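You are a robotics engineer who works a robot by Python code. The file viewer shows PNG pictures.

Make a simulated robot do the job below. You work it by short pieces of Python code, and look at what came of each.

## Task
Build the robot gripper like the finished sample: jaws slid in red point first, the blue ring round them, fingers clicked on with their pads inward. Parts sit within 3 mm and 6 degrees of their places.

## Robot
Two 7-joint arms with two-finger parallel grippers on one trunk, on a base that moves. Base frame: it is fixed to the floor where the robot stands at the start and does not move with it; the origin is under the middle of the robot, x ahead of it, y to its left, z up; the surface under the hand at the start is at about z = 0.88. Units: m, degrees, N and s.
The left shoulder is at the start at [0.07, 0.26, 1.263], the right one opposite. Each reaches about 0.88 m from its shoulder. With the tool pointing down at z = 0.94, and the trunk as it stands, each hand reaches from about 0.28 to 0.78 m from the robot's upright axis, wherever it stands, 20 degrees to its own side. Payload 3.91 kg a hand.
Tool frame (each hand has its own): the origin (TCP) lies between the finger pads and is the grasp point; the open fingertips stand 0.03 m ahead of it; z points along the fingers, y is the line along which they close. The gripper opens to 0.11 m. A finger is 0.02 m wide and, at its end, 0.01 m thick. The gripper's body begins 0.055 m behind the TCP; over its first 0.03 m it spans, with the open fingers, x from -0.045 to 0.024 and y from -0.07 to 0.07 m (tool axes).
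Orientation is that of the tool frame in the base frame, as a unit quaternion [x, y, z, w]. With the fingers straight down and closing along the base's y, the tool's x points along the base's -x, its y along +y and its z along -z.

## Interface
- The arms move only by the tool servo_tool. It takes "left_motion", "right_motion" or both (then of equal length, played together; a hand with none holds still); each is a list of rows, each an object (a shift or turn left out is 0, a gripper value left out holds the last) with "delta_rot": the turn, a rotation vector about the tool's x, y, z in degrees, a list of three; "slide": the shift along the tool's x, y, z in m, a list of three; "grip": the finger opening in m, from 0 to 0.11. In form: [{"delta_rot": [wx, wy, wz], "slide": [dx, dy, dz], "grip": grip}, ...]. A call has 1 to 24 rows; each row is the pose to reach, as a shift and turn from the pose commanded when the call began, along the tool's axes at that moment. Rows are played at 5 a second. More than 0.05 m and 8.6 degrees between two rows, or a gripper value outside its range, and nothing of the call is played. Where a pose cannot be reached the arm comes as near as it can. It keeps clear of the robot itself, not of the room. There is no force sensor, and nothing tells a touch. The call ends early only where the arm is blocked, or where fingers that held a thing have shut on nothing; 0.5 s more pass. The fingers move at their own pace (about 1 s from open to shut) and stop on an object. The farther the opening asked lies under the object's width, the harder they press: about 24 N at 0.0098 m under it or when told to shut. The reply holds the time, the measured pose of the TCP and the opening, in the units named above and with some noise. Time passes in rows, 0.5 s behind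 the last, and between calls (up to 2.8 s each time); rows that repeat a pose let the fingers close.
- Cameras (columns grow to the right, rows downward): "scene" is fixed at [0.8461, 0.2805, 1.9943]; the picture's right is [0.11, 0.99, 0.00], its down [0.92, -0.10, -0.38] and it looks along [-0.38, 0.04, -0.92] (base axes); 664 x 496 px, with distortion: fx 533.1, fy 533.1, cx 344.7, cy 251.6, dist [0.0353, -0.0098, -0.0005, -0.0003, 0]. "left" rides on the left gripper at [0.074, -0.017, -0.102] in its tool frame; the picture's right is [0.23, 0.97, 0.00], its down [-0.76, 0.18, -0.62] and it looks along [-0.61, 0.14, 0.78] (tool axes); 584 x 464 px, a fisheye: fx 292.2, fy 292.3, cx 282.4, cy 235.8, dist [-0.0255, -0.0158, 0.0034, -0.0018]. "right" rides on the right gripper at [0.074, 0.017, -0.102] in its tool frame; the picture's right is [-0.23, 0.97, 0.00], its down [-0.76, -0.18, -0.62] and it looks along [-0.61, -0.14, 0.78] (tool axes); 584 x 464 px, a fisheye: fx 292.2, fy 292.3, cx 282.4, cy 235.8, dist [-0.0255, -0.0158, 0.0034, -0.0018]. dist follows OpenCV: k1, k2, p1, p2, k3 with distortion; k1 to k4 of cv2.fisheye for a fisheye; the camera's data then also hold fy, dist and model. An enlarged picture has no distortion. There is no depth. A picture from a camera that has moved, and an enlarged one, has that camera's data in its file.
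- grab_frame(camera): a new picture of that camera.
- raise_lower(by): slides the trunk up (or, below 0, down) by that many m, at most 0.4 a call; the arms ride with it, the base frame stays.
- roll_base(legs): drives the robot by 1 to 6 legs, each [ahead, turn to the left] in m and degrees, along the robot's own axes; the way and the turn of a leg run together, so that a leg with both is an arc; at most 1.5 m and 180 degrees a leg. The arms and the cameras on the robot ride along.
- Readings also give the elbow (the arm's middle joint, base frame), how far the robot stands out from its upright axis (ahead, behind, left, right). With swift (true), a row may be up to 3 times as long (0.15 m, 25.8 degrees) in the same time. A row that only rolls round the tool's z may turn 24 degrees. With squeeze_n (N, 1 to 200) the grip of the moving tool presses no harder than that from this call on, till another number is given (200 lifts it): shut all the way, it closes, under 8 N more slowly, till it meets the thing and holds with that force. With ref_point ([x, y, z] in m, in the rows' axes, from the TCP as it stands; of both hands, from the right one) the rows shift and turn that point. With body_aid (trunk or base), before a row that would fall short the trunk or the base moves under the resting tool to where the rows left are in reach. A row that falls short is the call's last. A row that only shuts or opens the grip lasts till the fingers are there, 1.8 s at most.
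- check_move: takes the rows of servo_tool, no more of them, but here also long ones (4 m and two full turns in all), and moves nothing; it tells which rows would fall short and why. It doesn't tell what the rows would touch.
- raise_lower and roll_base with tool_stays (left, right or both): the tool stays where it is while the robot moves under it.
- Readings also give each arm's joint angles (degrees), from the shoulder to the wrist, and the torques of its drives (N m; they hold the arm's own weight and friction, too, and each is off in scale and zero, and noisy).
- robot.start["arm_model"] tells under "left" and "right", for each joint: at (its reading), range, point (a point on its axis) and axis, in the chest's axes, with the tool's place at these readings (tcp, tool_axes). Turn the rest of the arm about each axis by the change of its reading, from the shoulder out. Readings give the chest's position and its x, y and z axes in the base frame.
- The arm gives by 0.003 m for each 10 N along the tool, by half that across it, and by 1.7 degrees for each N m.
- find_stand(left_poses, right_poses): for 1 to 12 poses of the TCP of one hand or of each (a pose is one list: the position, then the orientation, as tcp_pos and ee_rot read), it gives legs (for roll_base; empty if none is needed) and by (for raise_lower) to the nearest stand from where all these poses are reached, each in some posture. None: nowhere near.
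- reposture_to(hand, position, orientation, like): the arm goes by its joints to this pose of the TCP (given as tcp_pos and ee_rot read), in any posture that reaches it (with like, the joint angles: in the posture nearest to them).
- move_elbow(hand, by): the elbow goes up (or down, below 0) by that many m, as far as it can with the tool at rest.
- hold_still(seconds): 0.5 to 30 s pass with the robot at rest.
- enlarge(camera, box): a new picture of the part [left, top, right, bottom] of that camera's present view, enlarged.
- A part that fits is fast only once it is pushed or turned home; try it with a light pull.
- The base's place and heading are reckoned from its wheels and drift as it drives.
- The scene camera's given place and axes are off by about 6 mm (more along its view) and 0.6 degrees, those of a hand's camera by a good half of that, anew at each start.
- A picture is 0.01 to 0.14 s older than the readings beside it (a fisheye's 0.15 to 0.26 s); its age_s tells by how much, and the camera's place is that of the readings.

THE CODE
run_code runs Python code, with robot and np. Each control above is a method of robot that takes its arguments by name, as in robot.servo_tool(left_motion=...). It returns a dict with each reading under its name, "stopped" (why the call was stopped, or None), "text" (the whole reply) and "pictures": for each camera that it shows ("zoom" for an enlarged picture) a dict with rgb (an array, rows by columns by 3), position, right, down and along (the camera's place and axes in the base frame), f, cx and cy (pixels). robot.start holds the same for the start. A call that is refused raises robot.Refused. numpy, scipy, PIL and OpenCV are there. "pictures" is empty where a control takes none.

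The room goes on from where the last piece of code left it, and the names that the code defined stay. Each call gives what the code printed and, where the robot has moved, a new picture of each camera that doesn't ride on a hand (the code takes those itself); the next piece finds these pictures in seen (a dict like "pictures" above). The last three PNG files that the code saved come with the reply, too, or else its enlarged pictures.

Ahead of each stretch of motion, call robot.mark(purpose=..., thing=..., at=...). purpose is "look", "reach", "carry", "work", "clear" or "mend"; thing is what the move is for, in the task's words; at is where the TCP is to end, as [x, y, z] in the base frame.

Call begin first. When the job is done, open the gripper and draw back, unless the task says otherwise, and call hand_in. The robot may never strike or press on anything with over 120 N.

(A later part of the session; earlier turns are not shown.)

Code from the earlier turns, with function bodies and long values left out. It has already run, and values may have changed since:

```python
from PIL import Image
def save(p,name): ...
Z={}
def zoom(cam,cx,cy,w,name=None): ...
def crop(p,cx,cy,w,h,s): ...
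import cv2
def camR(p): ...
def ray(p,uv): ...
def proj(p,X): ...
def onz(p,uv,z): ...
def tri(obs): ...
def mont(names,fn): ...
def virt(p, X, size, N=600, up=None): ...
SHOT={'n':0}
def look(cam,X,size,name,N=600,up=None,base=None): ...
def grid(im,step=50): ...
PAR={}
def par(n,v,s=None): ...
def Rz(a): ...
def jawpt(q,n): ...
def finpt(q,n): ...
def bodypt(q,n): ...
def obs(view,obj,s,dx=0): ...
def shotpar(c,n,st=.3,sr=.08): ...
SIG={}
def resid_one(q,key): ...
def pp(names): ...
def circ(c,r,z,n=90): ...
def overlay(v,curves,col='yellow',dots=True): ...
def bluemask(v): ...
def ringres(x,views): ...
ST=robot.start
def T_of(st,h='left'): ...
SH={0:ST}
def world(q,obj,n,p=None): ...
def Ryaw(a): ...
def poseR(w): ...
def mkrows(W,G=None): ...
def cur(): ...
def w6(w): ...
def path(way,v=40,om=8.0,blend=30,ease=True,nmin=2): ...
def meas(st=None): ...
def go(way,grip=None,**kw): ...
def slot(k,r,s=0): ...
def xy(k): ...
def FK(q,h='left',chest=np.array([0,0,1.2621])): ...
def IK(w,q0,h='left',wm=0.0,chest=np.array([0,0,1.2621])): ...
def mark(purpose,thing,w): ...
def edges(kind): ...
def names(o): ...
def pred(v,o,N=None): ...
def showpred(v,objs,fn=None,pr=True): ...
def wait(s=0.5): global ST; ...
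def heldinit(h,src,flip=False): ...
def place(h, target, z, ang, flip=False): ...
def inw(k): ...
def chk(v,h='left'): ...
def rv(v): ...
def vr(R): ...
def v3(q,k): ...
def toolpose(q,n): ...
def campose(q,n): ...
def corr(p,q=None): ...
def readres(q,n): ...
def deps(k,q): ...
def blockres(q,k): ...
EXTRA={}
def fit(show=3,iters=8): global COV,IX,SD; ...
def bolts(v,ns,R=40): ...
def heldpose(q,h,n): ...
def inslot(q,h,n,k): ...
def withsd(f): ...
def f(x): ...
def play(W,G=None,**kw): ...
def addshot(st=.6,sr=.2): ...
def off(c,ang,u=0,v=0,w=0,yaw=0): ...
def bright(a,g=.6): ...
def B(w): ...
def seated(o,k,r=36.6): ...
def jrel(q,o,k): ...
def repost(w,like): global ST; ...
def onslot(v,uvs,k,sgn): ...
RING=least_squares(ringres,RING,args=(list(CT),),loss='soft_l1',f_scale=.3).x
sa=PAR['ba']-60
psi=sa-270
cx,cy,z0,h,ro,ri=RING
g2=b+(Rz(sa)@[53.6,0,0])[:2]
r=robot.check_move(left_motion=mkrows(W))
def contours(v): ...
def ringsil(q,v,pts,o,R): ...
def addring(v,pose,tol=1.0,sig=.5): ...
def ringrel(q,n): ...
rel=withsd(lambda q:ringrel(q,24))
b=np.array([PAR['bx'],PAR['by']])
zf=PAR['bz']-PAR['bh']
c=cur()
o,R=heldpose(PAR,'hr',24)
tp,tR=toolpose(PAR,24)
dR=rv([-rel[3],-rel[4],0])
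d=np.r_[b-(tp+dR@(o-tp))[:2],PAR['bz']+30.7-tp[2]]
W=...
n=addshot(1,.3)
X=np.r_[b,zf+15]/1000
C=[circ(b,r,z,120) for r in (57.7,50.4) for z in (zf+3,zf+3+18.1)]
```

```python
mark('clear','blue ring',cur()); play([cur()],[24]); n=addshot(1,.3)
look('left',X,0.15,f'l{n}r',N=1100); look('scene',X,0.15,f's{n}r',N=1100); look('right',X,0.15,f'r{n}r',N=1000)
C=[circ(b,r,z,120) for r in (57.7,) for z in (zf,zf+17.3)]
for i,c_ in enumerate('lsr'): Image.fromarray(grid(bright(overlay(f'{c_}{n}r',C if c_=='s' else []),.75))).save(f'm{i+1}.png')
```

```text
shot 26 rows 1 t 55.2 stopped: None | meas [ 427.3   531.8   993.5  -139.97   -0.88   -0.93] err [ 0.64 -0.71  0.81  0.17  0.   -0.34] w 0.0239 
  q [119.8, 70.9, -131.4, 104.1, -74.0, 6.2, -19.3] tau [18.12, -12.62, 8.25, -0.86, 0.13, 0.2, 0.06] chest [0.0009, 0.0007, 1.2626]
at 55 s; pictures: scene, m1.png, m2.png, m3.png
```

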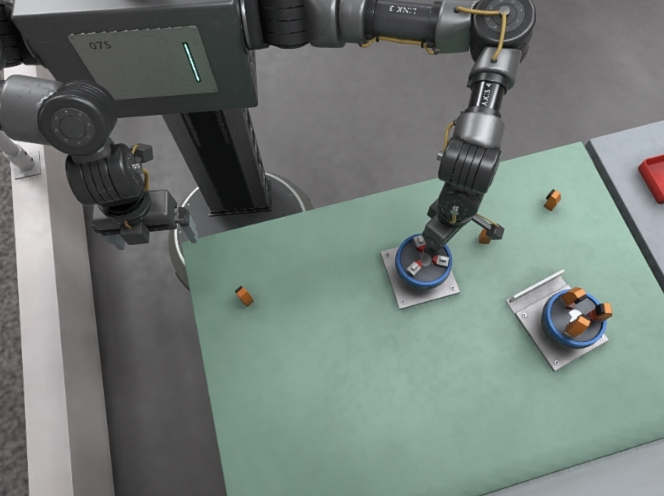

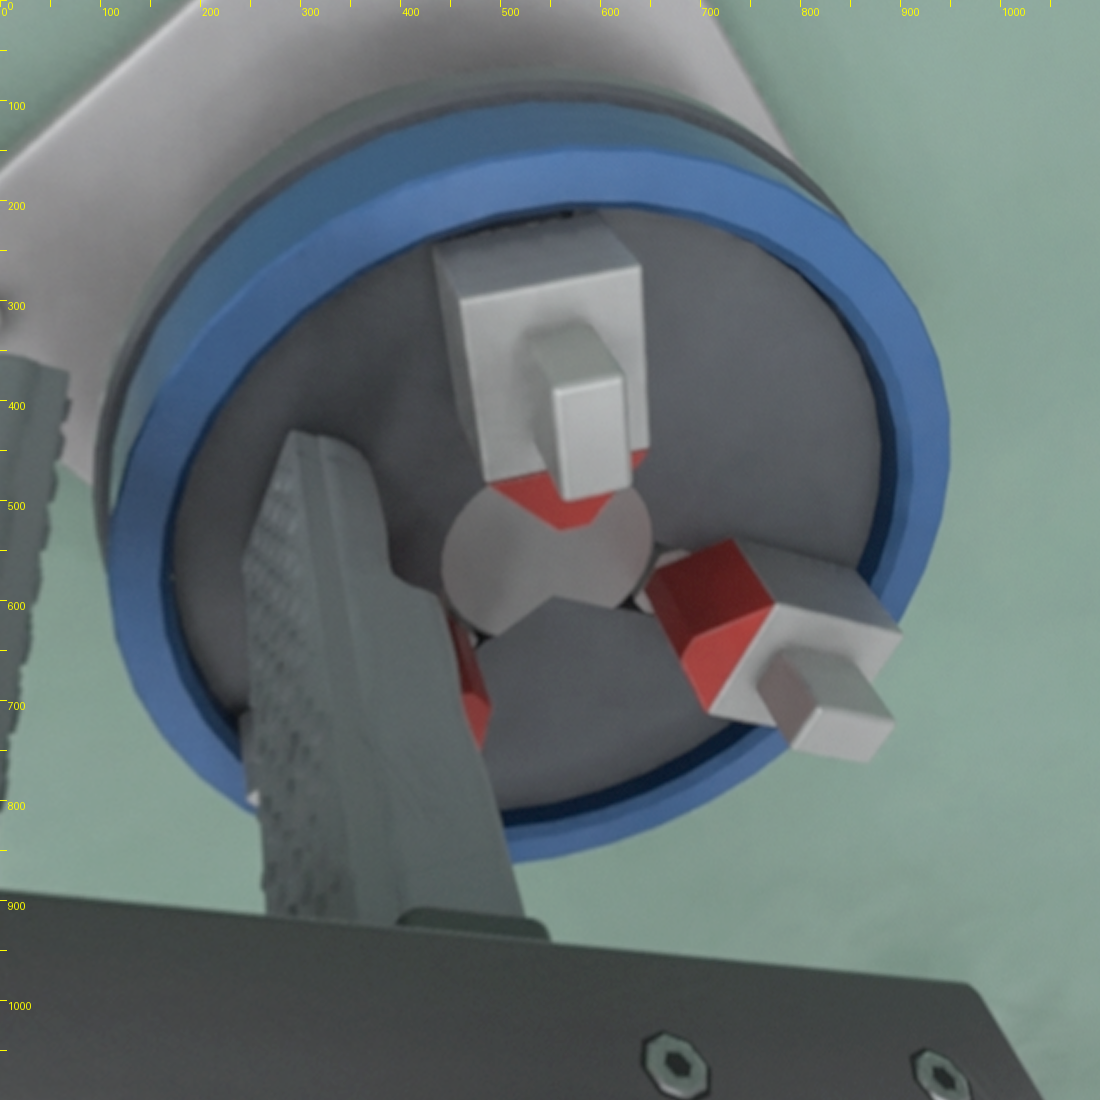

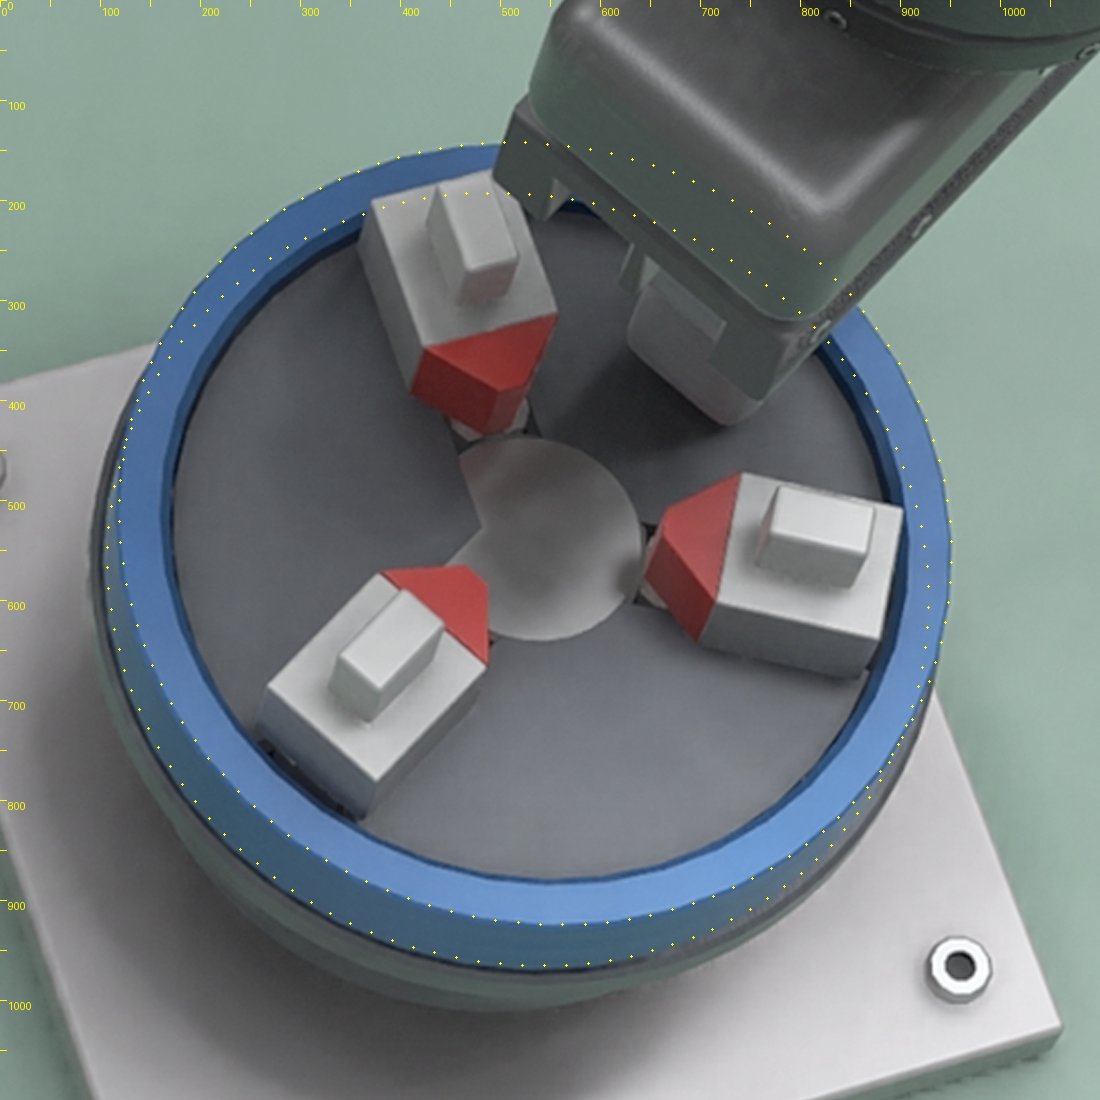

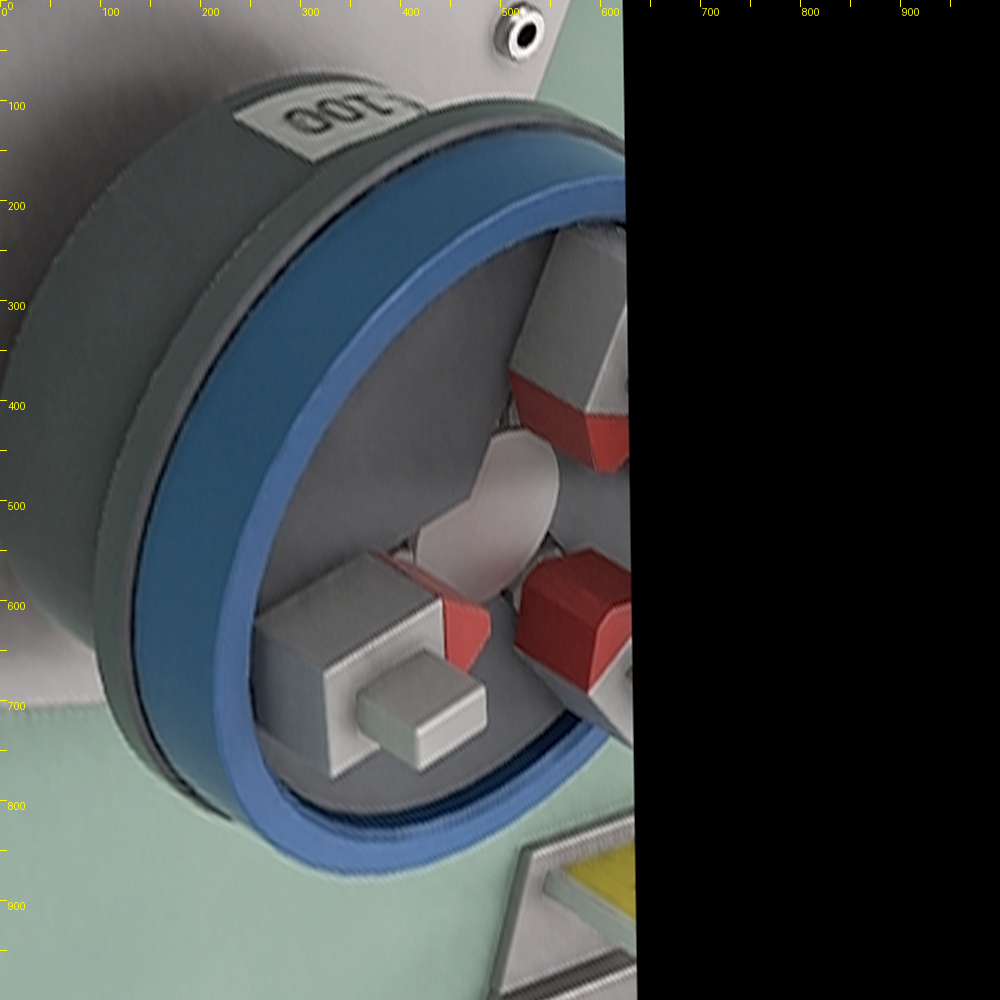

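```python
c=cur(); c0=c.copy(); c0[4:]=0
ztouch=zf+17.5+30-PAR['cmd_t2']-c[2]; print(ztouch)
W=[off(c,sa,1,0,6),off(c0,sa,4,0,10),off(c0,sa,12,0,10),off(c0,sa,16.5,0,8),off(c0,sa,16.5,0,ztouch),off(c0,sa,16.5,0,ztouch-3),off(c0,sa,16.5,0,ztouch-6)]
mark('work','blue ring',W[-1]); play(W)
def force(st,ref):
    q=np.array(st['left_joint angles']); p0=FK(q); J=[]
    for i in range(7):
        q2=q.copy(); q2[i]+=.01; p1=FK(q2); J.append(((p1[0]+p1[1][:,2]*.03)-(p0[0]+p0[1][:,2]*.03))/np.radians(.01))
    w=1/np.array([1.5,1.5,.6,.6,.1,.1,.1]); dt=np.array(st['left_joint torques'])-ref['left_joint torques']
    return np.linalg.lstsq(np.array(J)*w[:,None],dt*w,rcond=None)[0].round(1)
print('force',force(ST,SH[26]))
n=SHOT['n']; look('scene',X,0.15,f's{n}r',N=1100); look('right',X,0.15,f'r{n}r',N=1000)
for i,c_ in enumerate('sr'): Image.fromarray(grid(bright(overlay(f'{c_}{n}r',C if c_=='s' else []),.75))).save(f'm{i+1}.png')
```

```text
4.165878082055883
shot 27 rows 7 t 56.9 stopped: None | meas [ 416.2   544.6   997.8  -140.12   -0.21   -0.44] err [ 0.11 -0.57  6.94  0.02 -0.21 -0.44] w 0.0234 
  q [120.8, 72.7, -131.2, 103.6, -76.2, 5.8, -21.6] tau [9.6, -11.47, 3.68, 0.65, 0.1, 0.72, 0.0] chest [-0.0009, -0.0007, 1.2626]
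force [ -1.1  -2.2 -18.4]
at 57 s; pictures: scene, m1.png, m2.png
```

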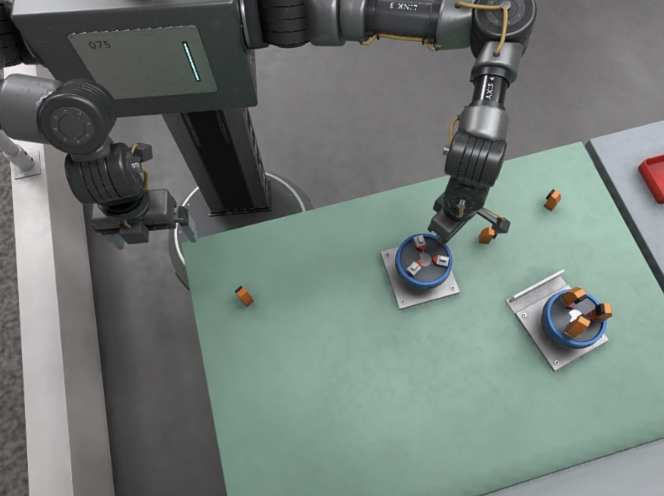

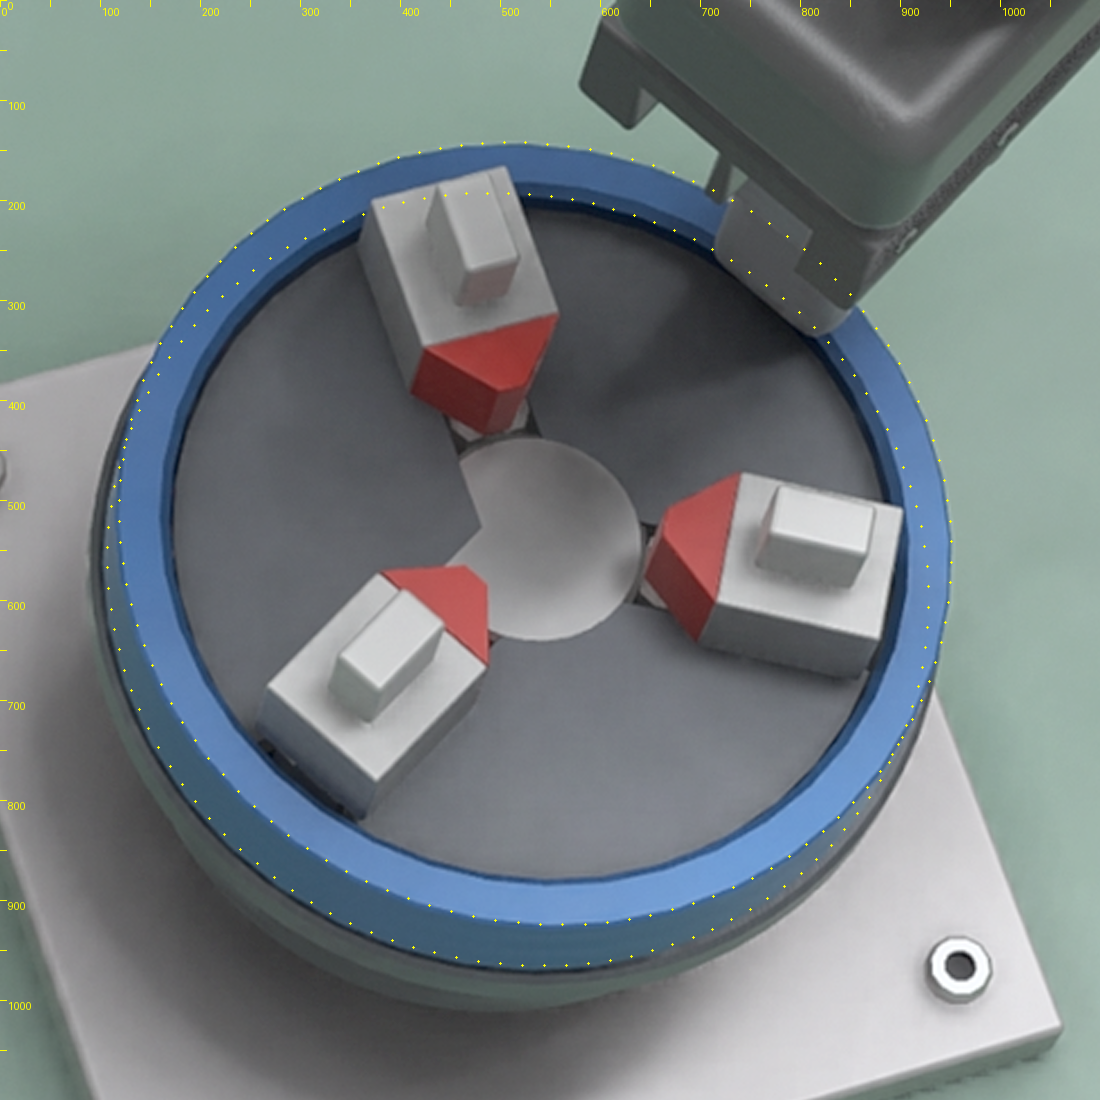

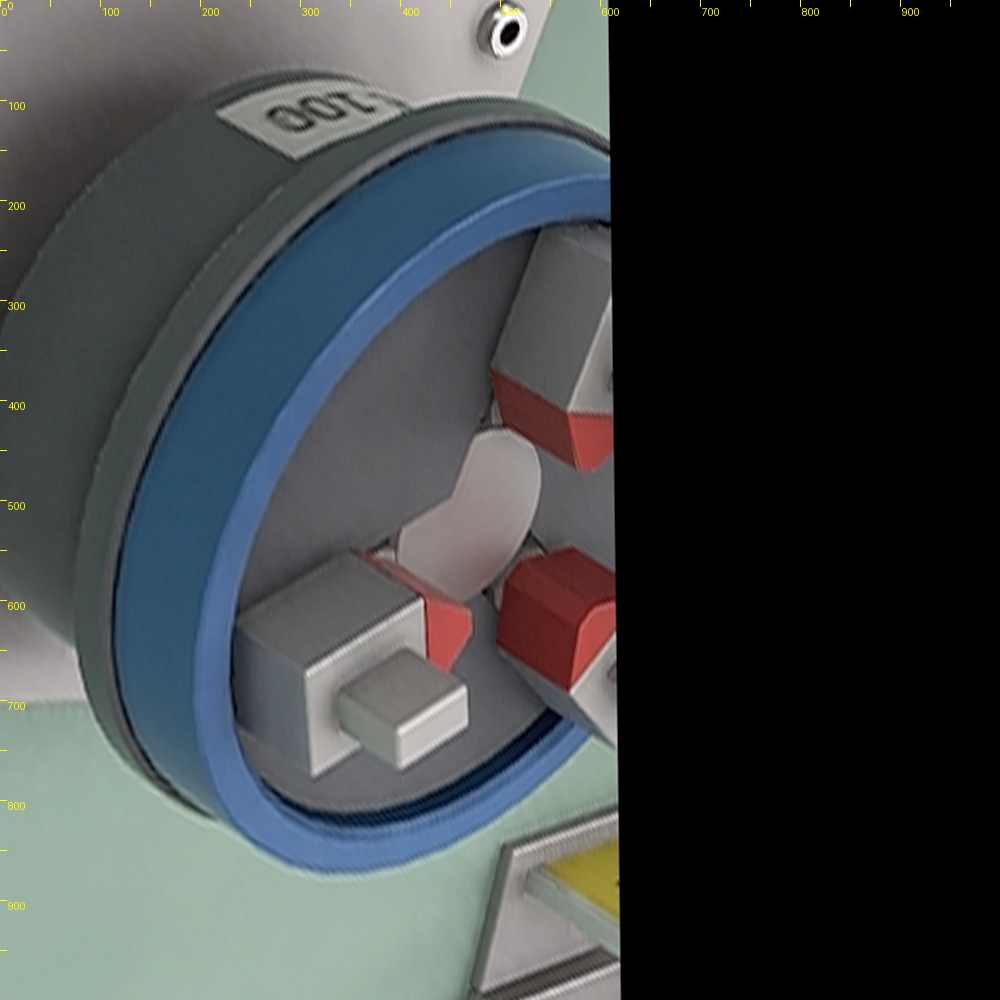

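```python
zgf=PAR['zt']+42; a=PAR['f1a']; c=cur()
def tail(W,d=2.0):
    e=W[-1]-W[-2]; L=np.linalg.norm(e[:3]); return W[:-1]+[W[-1]-e*min(.5,d/L),W[-1]]
W=tail(path([c+[0,0,58,0,0,0],[440,400,1049,a],B([*xy('f1'),zgf+75,a]),B([*xy('f1'),zgf,a])],blend=22,v=44))
print(len(W)); r=robot.check_move(left_motion=mkrows(W)); print(r['text'])
if 'every row' in r['text']:
    mark('reach','finger',W[-1]); play(W,[None,None]+[48]*(len(W)-2))
    n=addshot(); look('left',np.r_[xy('f1'),908]/1000,0.08,f'l{n}f',N=900); a1=showpred(f'l{n}f',['f1','g'])
    Image.fromarray(bright(np.hstack([grid(Z[f'l{n}f']['rgb']),a1]),.8)).save('m1.png')
```

```text
16
left hand would fall short: row 13, 14, 15, 16 (row 13: the arm would meet the other arm; short by 0.035 m and 0.0 degrees; the last pose is in reach with the trunk moved by 0.05 m; with body_aid the robot looks for a place from which the rows are in reach)
at 57 s; pictures: scene
```

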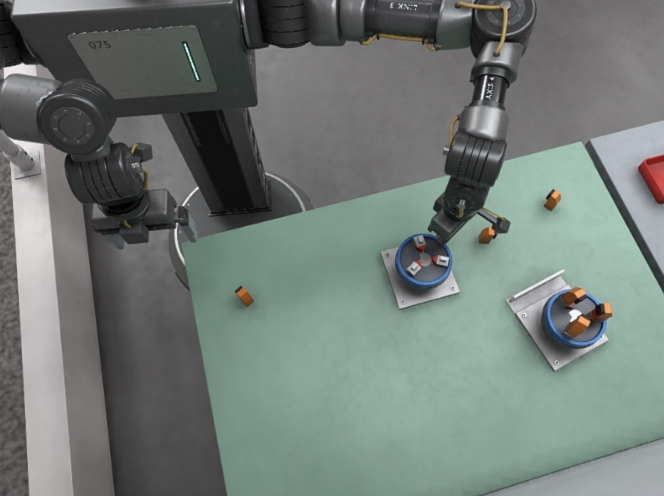

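```python
for z in (0.2,0.9,1.1): print(z,onz(Z['R0'],[(70,190),(125,270),(30,120),(190,240),(75,30)],z)[:,:2].round(2).tolist())
def rrows(n,dy,yaw,k=9):
    f=np.clip((np.arange(n)+1)/k,0,1); f=f*f*(3-2*f)
    return [{'slide':[0,dy*x,0],'delta_rot':[0,0,-yaw*x]} for x in f]
for dy,yaw in ((-.08,0),(-.08,-10),(-.08,10)):
    print(dy,yaw,robot.check_move(left_motion=mkrows(W),right_motion=rrows(len(W),dy,yaw))['text'])
```

```text
0.2 [[0.68, -1.2], [1.28, -1.17], [0.21, -1.26], [1.15, -0.64], [-0.04, -0.78]]
0.9 [[0.49, -0.42], [0.71, -0.41], [0.32, -0.44], [0.66, -0.22], [0.23, -0.27]]
1.1 [[0.44, -0.2], [0.54, -0.19], [0.35, -0.21], [0.52, -0.1], [0.31, -0.12]]
-0.08 0 every row is in reach
-0.08 -10 every row is in reach
-0.08 10 every row is in reach
at 57 s; pictures: scene
```

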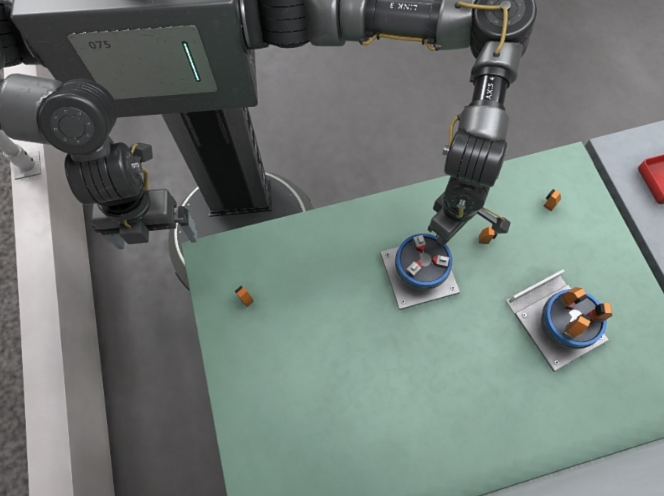

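```python
mark('reach','finger',W[-1]); play(W,[None,None]+[48]*(len(W)-2),right_motion=rrows(len(W),-.08,10))
print(ST['right_tcp_pos'],ST['right_joint angles'])
n=addshot(); look('left',np.r_[xy('f1'),908]/1000,0.08,f'l{n}f',N=900); a1=showpred(f'l{n}f',['f1','g'])
Image.fromarray(bright(np.hstack([grid(Z[f'l{n}f']['rgb']),a1]),.8)).save('m1.png')
save(robot.grab_frame(camera='right')['pictures']['right'],'m2.png')
```

```text
shot 28 rows 16 t 60.5 stopped: None | meas [ 486.1   107.    921.4  -140.85   -0.04    0.11] err [ 0.1   0.3   0.03 -0.19 -0.04  0.11] w 0.0478 
  q [97.3, 11.7, -118.4, 101.7, -62.4, 1.9, 37.7] tau [29.78, 0.11, 7.71, -0.07, 0.07, 0.09, 0.11] chest [0.001, 0.0006, 1.2628]
[0.457, -0.0747, 1.1968] [149.1, 0.1, -139.1, 110.3, -27.4, 42.1, -172.3]
l28f f1 top_FL 529 754;top_FR 292 712;top_RL 568 647;top_RR 320 601;base_FL 510 415;base_FR 333 379;base_RL 563 240;base_RR 375 198;seam_FL 514 494;seam_FR 323 456;seam_RL 573 310;seam_RR 368 266;knee_RL 587 416;knee_RR 358 369
l28f g Nn 207 227;Nf 177 401;Pn 715 337;Pf 653 496
at 61 s; pictures: scene, m1.png, m2.png
```

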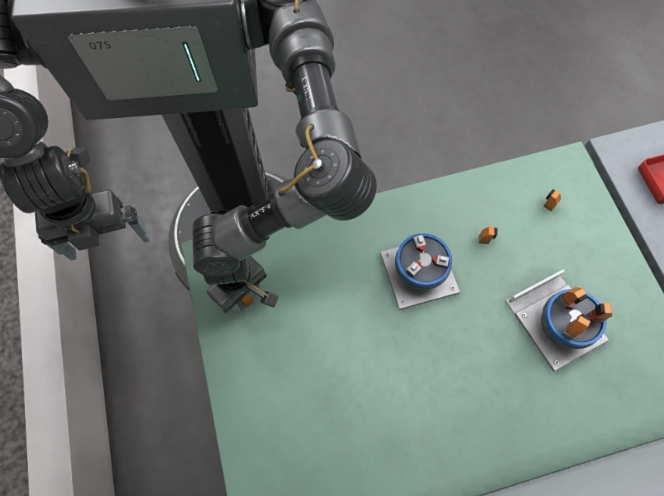

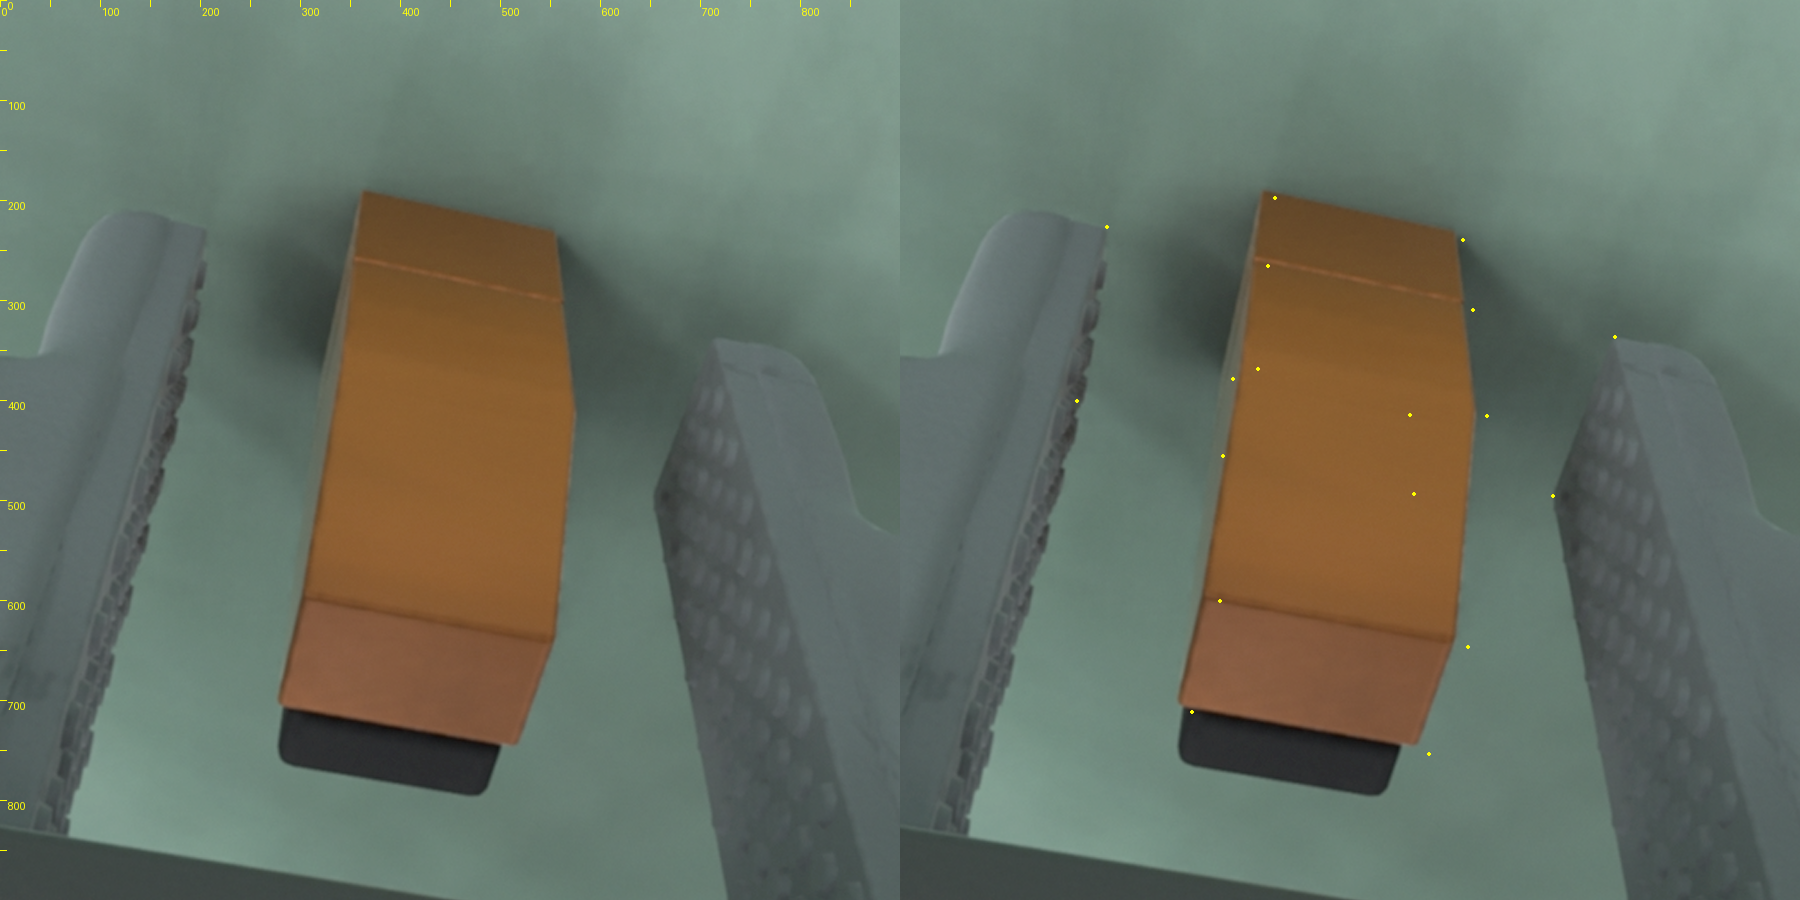

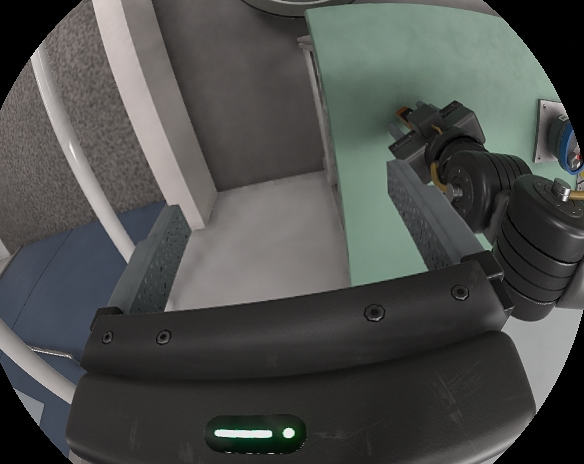

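```python
obs('l28f','f1','base_RR 363 190;base_RL 555 231;seam_RR 354 258;seam_RL 563 301;top_RR 304 597;top_RL 554 640;top_FL 517 746;top_FR 278 704'); SIG['l28f']=2
fit(1)
play([cur()],[0]); n=addshot(); heldinit('hf1','f1')
zf=PAR['bz']-PAR['bh']
def ten(o): return xy(o)+(Rz(PAR[o+'a'])@[PAR['tu'],0,0])[:2]
def onjaw(q,h,n,o):
    p,R=heldpose(q,h,n); Rs=Rz(q[o+'a']); return np.r_[Rs.T@(p-[q[o+'x'],q[o+'y'],q[o+'z']])-[q['tu'],0,q['jH']],vr(Rs.T@R)]
w2=place('hf1',ten('jC'),zf+PAR['tH']+5,PAR['jCa']); c=cur(); print(w2)
W=tail(path([c+[0,3,45,0,0,0],[478,380,w2[2]+16,-120],B(w2+[0,0,16,0]),B(w2)],blend=20,v=44),1)
r=robot.check_move(left_motion=mkrows(W)); print(len(W),r['text'])
def fviews(h,o,flip=False):
    n=addshot(); X=np.r_[ten(o),zf+45]/1000
    look('left',X,0.12,f'l{n}f',N=1200); Z[f'l{n}f']['rgb']=bright(Z[f'l{n}f']['rgb'],.7); showpred(f'l{n}f',[h,'jA','jB','jC'],'m1.png'); Image.fromarray(grid(Z[f'l{n}f']['rgb'])).save('m2.png')
    look('scene',X,0.08,f's{n}f',N=800); Z[f's{n}f']['rgb']=bright(Z[f's{n}f']['rgb'],.7); a1=showpred(f's{n}f',[h,o]); Image.fromarray(np.hstack([grid(Z[f's{n}f']['rgb']),a1])).save('m3.png')
    print(onjaw(PAR,h,n,o).round(2))
if 'every row' in r['text'] and 0.018<ST['left_width']<0.021:
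    mark('carry','finger',w2); play(W); fviews('hf1','jC')
```

```text
('l28f', 'f1') rms 1.7 mean [0.1 0.1] []
shot 29 rows 1 t 62.1 stopped: None | meas [ 485.3   106.2   922.6  -140.74   -0.04    0.11] err [-0.7  -0.5   1.23 -0.08 -0.04  0.11] w 0.0197 
  q [97.3, 11.8, -118.3, 101.8, -62.4, 1.8, 37.8] tau [29.1, -0.11, 7.29, -0.24, -0.01, 0.27, 0.08] chest [0.0009, 0.0002, 1.2628]
hf1 [ -1.0513  -0.3307 -41.8228]
[ 473.2886  523.6462 1039.1456 -109.9096]
14 every row is in reach
shot 30 rows 14 t 65.4 stopped: None | meas [ 472.5   525.   1038.5  -110.11   -0.07    0.09] err [-0.36  1.36 -0.24 -0.2  -0.07  0.09] w 0.0197 
  q [122.2, 62.3, -131.2, 95.7, -76.6, 13.1, 9.6] tau [20.82, -14.04, 8.61, -1.72, 0.0, 0.26, 0.07] chest [0.0006, -0.0004, 1.2618]
l30f hf1 top_FL 683 1090;top_FR 428 1044;top_RL 724 973;top_RR 458 923;base_FL 660 728;base_FR 474 689;base_RL 715 544;base_RR 519 501;seam_FL 665 810;seam_FR 463 770;seam_RL 726 616;seam_RR 512 570;knee_RL 742 726;knee_RR 501 675
l30f jA top_FL 298 793;top_FR 355 919;top_RL 121 836;top_RR 184 958;bb_FL 318 722;bb_FR 370 843;bb_RL 153 763;bb_RR 211 881;ten_FL 263 908;ten_FR 287 958;ten_RL 154 933;ten_RR 180 982;fb_FL 401 659;fb_FR 441 762;fb_RL 175 703;fb_RR 233 825;ft_FL 395 683;ft_FR 437 787;ft_RL 164 727;ft_RR 224 851;nose_L 391 828;nose_R 402 853;noseb_L 405 756;noseb_R 415 780;nb_RL 178 756;nb_RR 211 823;fc_L 368 675;fc_R 420 804
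l30f jB top_FL 618 967;top_FR 730 876;top_RL 742 1061;top_RR 854 977;bb_FL 617 889;bb_FR 721 802;bb_RL 734 980;bb_RR 838 899;ten_FL 681 1029;ten_FR 726 994;ten_RL 758 1088;ten_RR 803 1054;fb_FL 576 786;fb_FR 662 712;fb_RL 724 920;fb_RR 830 835;ft_FL 576 812;ft_FR 664 736;ft_RL 726 947;ft_RR 835 862;nose_L 611 891;nose_R 633 873;noseb_L 610 816;noseb_R 630 799;nb_RL 751 928;nb_RR 810 882;fc_L 582 833;fc_R 691 740
l30f jC top_FL 658 651;top_FR 489 615;top_RL 711 470;top_RR 532 430;bb_FL 654 587;bb_FR 496 553;bb_RL 703 417;bb_RR 537 379;ten_FL 617 664;ten_FR 546 649;ten_RL 648 552;ten_RR 575 537;fb_FL 624 596;fb_FR 498 569;fb_RL 702 376;fb_RR 535 338;ft_FL 625 618;ft_FR 495 590;ft_RL 705 394;ft_RR 533 354;nose_L 572 702;nose_R 540 696;noseb_L 574 636;noseb_R 544 630;nb_RL 666 385;nb_RR 573 364;fc_L 646 601;fc_R 484 566
s30f hf1 top_FL 353 236;top_FR 388 54;top_RL 471 263;top_RR 505 81;base_FL 264 432;base_FR 298 257;base_RL 474 480;base_RR 506 305;seam_FL 289 377;seam_FR 323 200;seam_RL 501 426;seam_RR 534 249;knee_RL 536 357;knee_RR 569 177
s30f jC top_FL 231 498;top_FR 264 324;top_RL 448 547;top_RR 479 374;bb_FL 207 553;bb_FR 239 381;bb_RL 421 601;bb_RR 452 430;ten_FL 304 407;ten_FR 317 340;ten_RL 432 437;ten_RR 444 369;fb_FL 104 570;fb_FR 132 423;fb_RL 397 655;fb_RR 430 472;ft_FL 113 549;ft_FR 141 401;ft_RL 407 634;ft_RR 440 451;nose_L 160 408;nose_R 166 375;noseb_L 136 465;noseb_R 142 431;nb_RL 415 592;nb_RR 433 492;fc_L 138 573;fc_R 173 390
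[-0.31 -0.52 17.21 -0.03 -0.05 -0.11]
at 65 s; pictures: scene, m1.png, m2.png, m3.png
```

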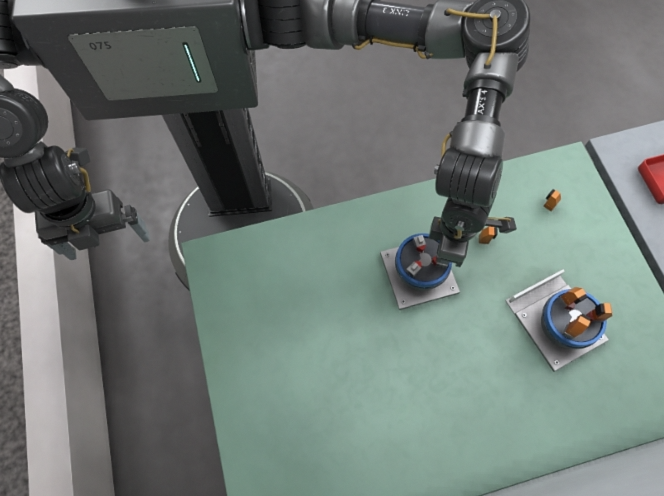

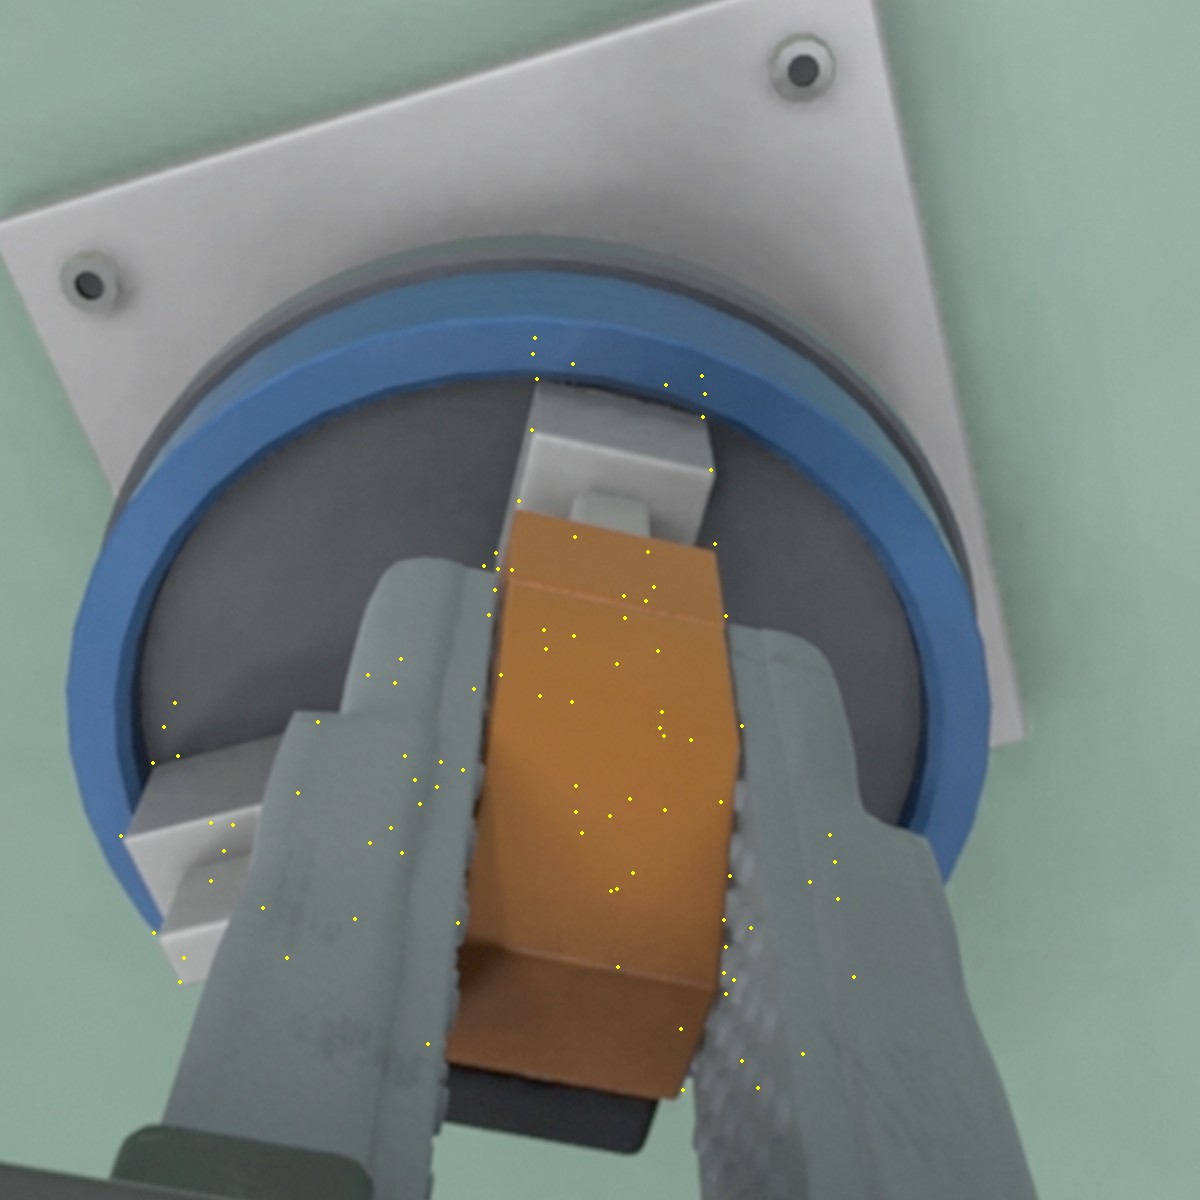

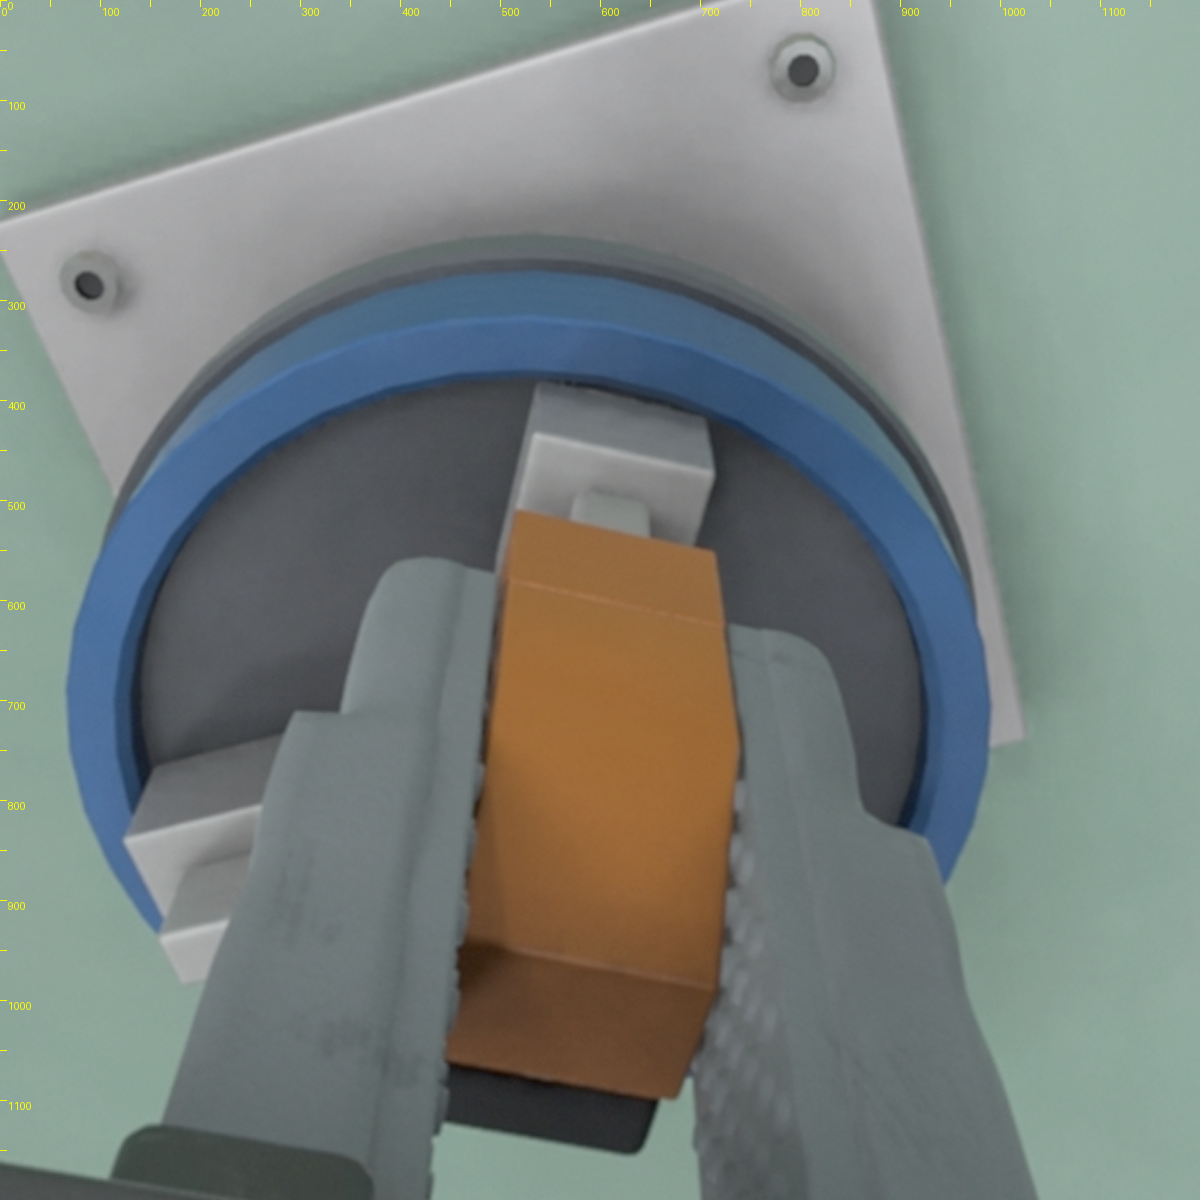

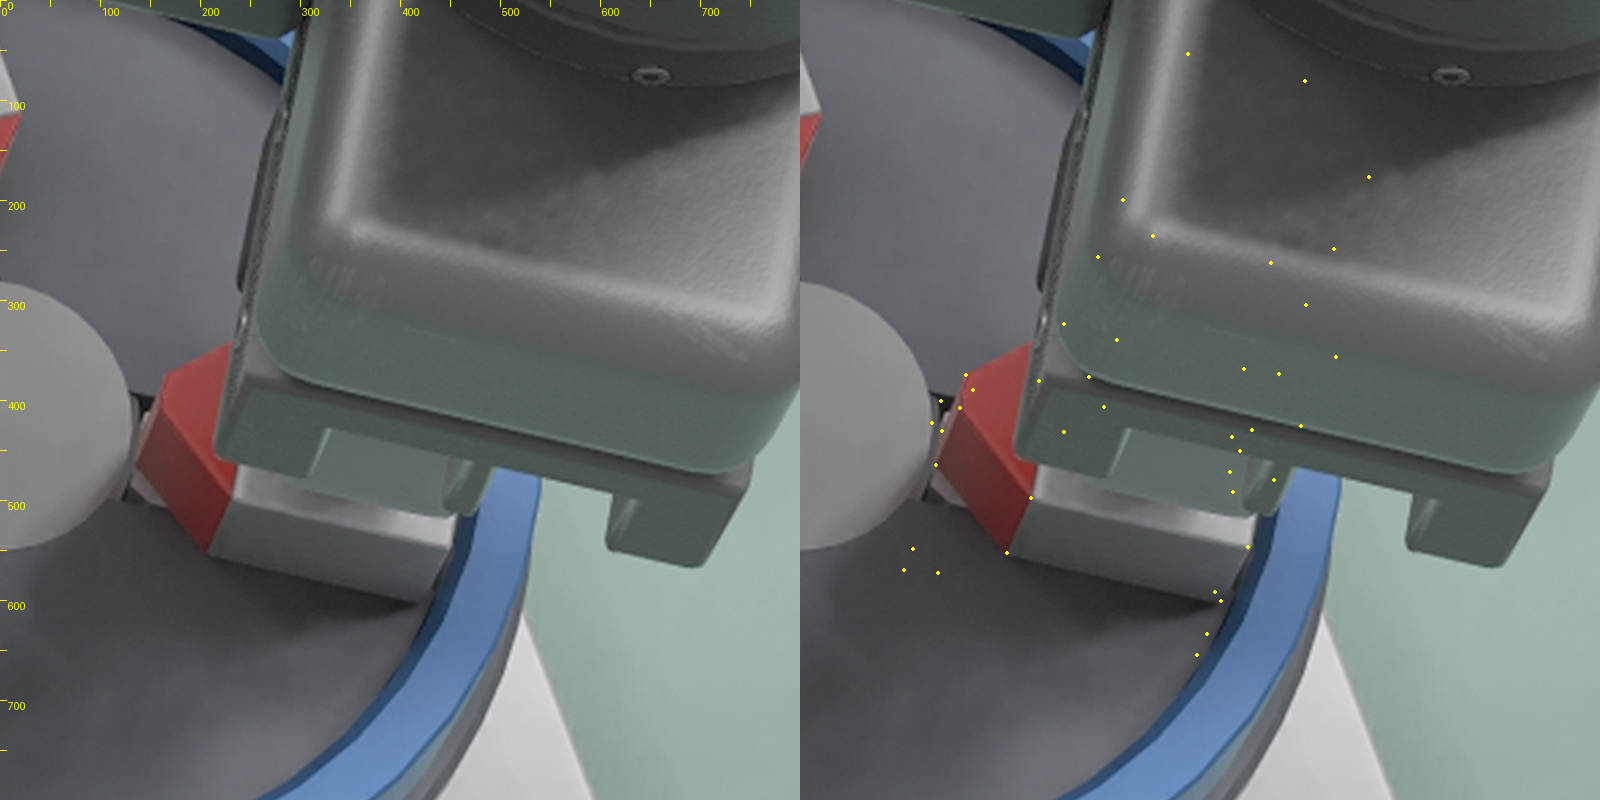

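```python
obs('l30f','hf1','base_RR 516 509;base_RL 715 551;seam_RR 508 579;seam_RL 725 624;top_RL 719 989;top_FL 676 1101')
obs('l30f','jC','top_RR 535 432;top_RL 715 471;bb_RR 539 382;bb_RL 706 418')
obs('l30f','jA','top_RL 125 838;ten_RL 158 935;ten_RR 184 984'); bolts('l30f',['p2','p4'],30); SIG['l30f']=2
fit(4); rel=withsd(lambda q:onjaw(q,'hf1',30,'jC')); pp(['hf1'+a for a in 'xyzapr']+['fL','fW','fH','ft','tu','tL','tW']); print(v3(PAR,'left30_t'),v3(PAR,'left30_r'))
tp,tR=toolpose(PAR,30)
look('left',(tp+tR@[0,0,18])/1000,0.065,'l30g',N=1000); Z['l30g']['rgb']=bright(Z['l30g']['rgb'],.7); a1=showpred('l30g',['hf1','g']); Image.fromarray(np.hstack([grid(Z['l30g']['rgb']),a1])).save('m1.png')
look('right',np.r_[ten('jC'),zf+35]/1000,0.1,'r30f',N=800); Image.fromarray(bright(Z['r30f']['rgb'],.7)).save('m2.png')
```

```text
l30f p2 pred [ 87. 282.] found [ 88.1 285.7] [ 25  26 507]
l30f p4 pred [802.  70.] found [802.9  71. ] [ 29  31 731]
('l30f', 'hf1') rms 1.6 mean [-0. -0.] []
('l30f', 'jC') rms 1.0 mean [-0.1 -0. ] []
('l30f', 'jA') rms 0.5 mean [-0.4 -0. ] []
('l30f', 'pt') rms 0.7 mean [ 0.6 -0.3] []
rel (inward,left,up,roll,pitch,yaw) [ 0.15 -0.93 17.55  0.16  0.61 -0.09] +- [0.34 0.18 0.72 0.29 0.5  0.47]
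hf1x=-0.50±0.31; hf1y=-0.03±0.17; hf1z=-41.49±0.76; hf1a=0.09±0.43; hf1p=0.63±0.49; hf1r=0.16±0.28; fL=21.65±0.06; fW=19.60±0.05; fH=51.50±0.10; ft=11.66±0.07; tu=0.37±0.03; tL=13.30±0.04; tW=7.53±0.04
[-0.6203  0.6627 -0.5017] [-0.0316  0.0268 -0.1825]
l30g hf1 top_FL 615 967;top_FR 283 908;top_RL 669 819;top_RR 321 754;base_FL 592 487;base_FR 345 437;base_RL 667 244;base_RR 403 186;seam_FL 597 599;seam_FR 331 546;seam_RL 679 343;seam_RR 393 282;knee_RL 698 493;knee_RR 377 428
l30g g Nn 380 276;Nf 326 511;Pn 683 341;Pf 610 568
at 65 s; pictures: m1.png, m2.png
```

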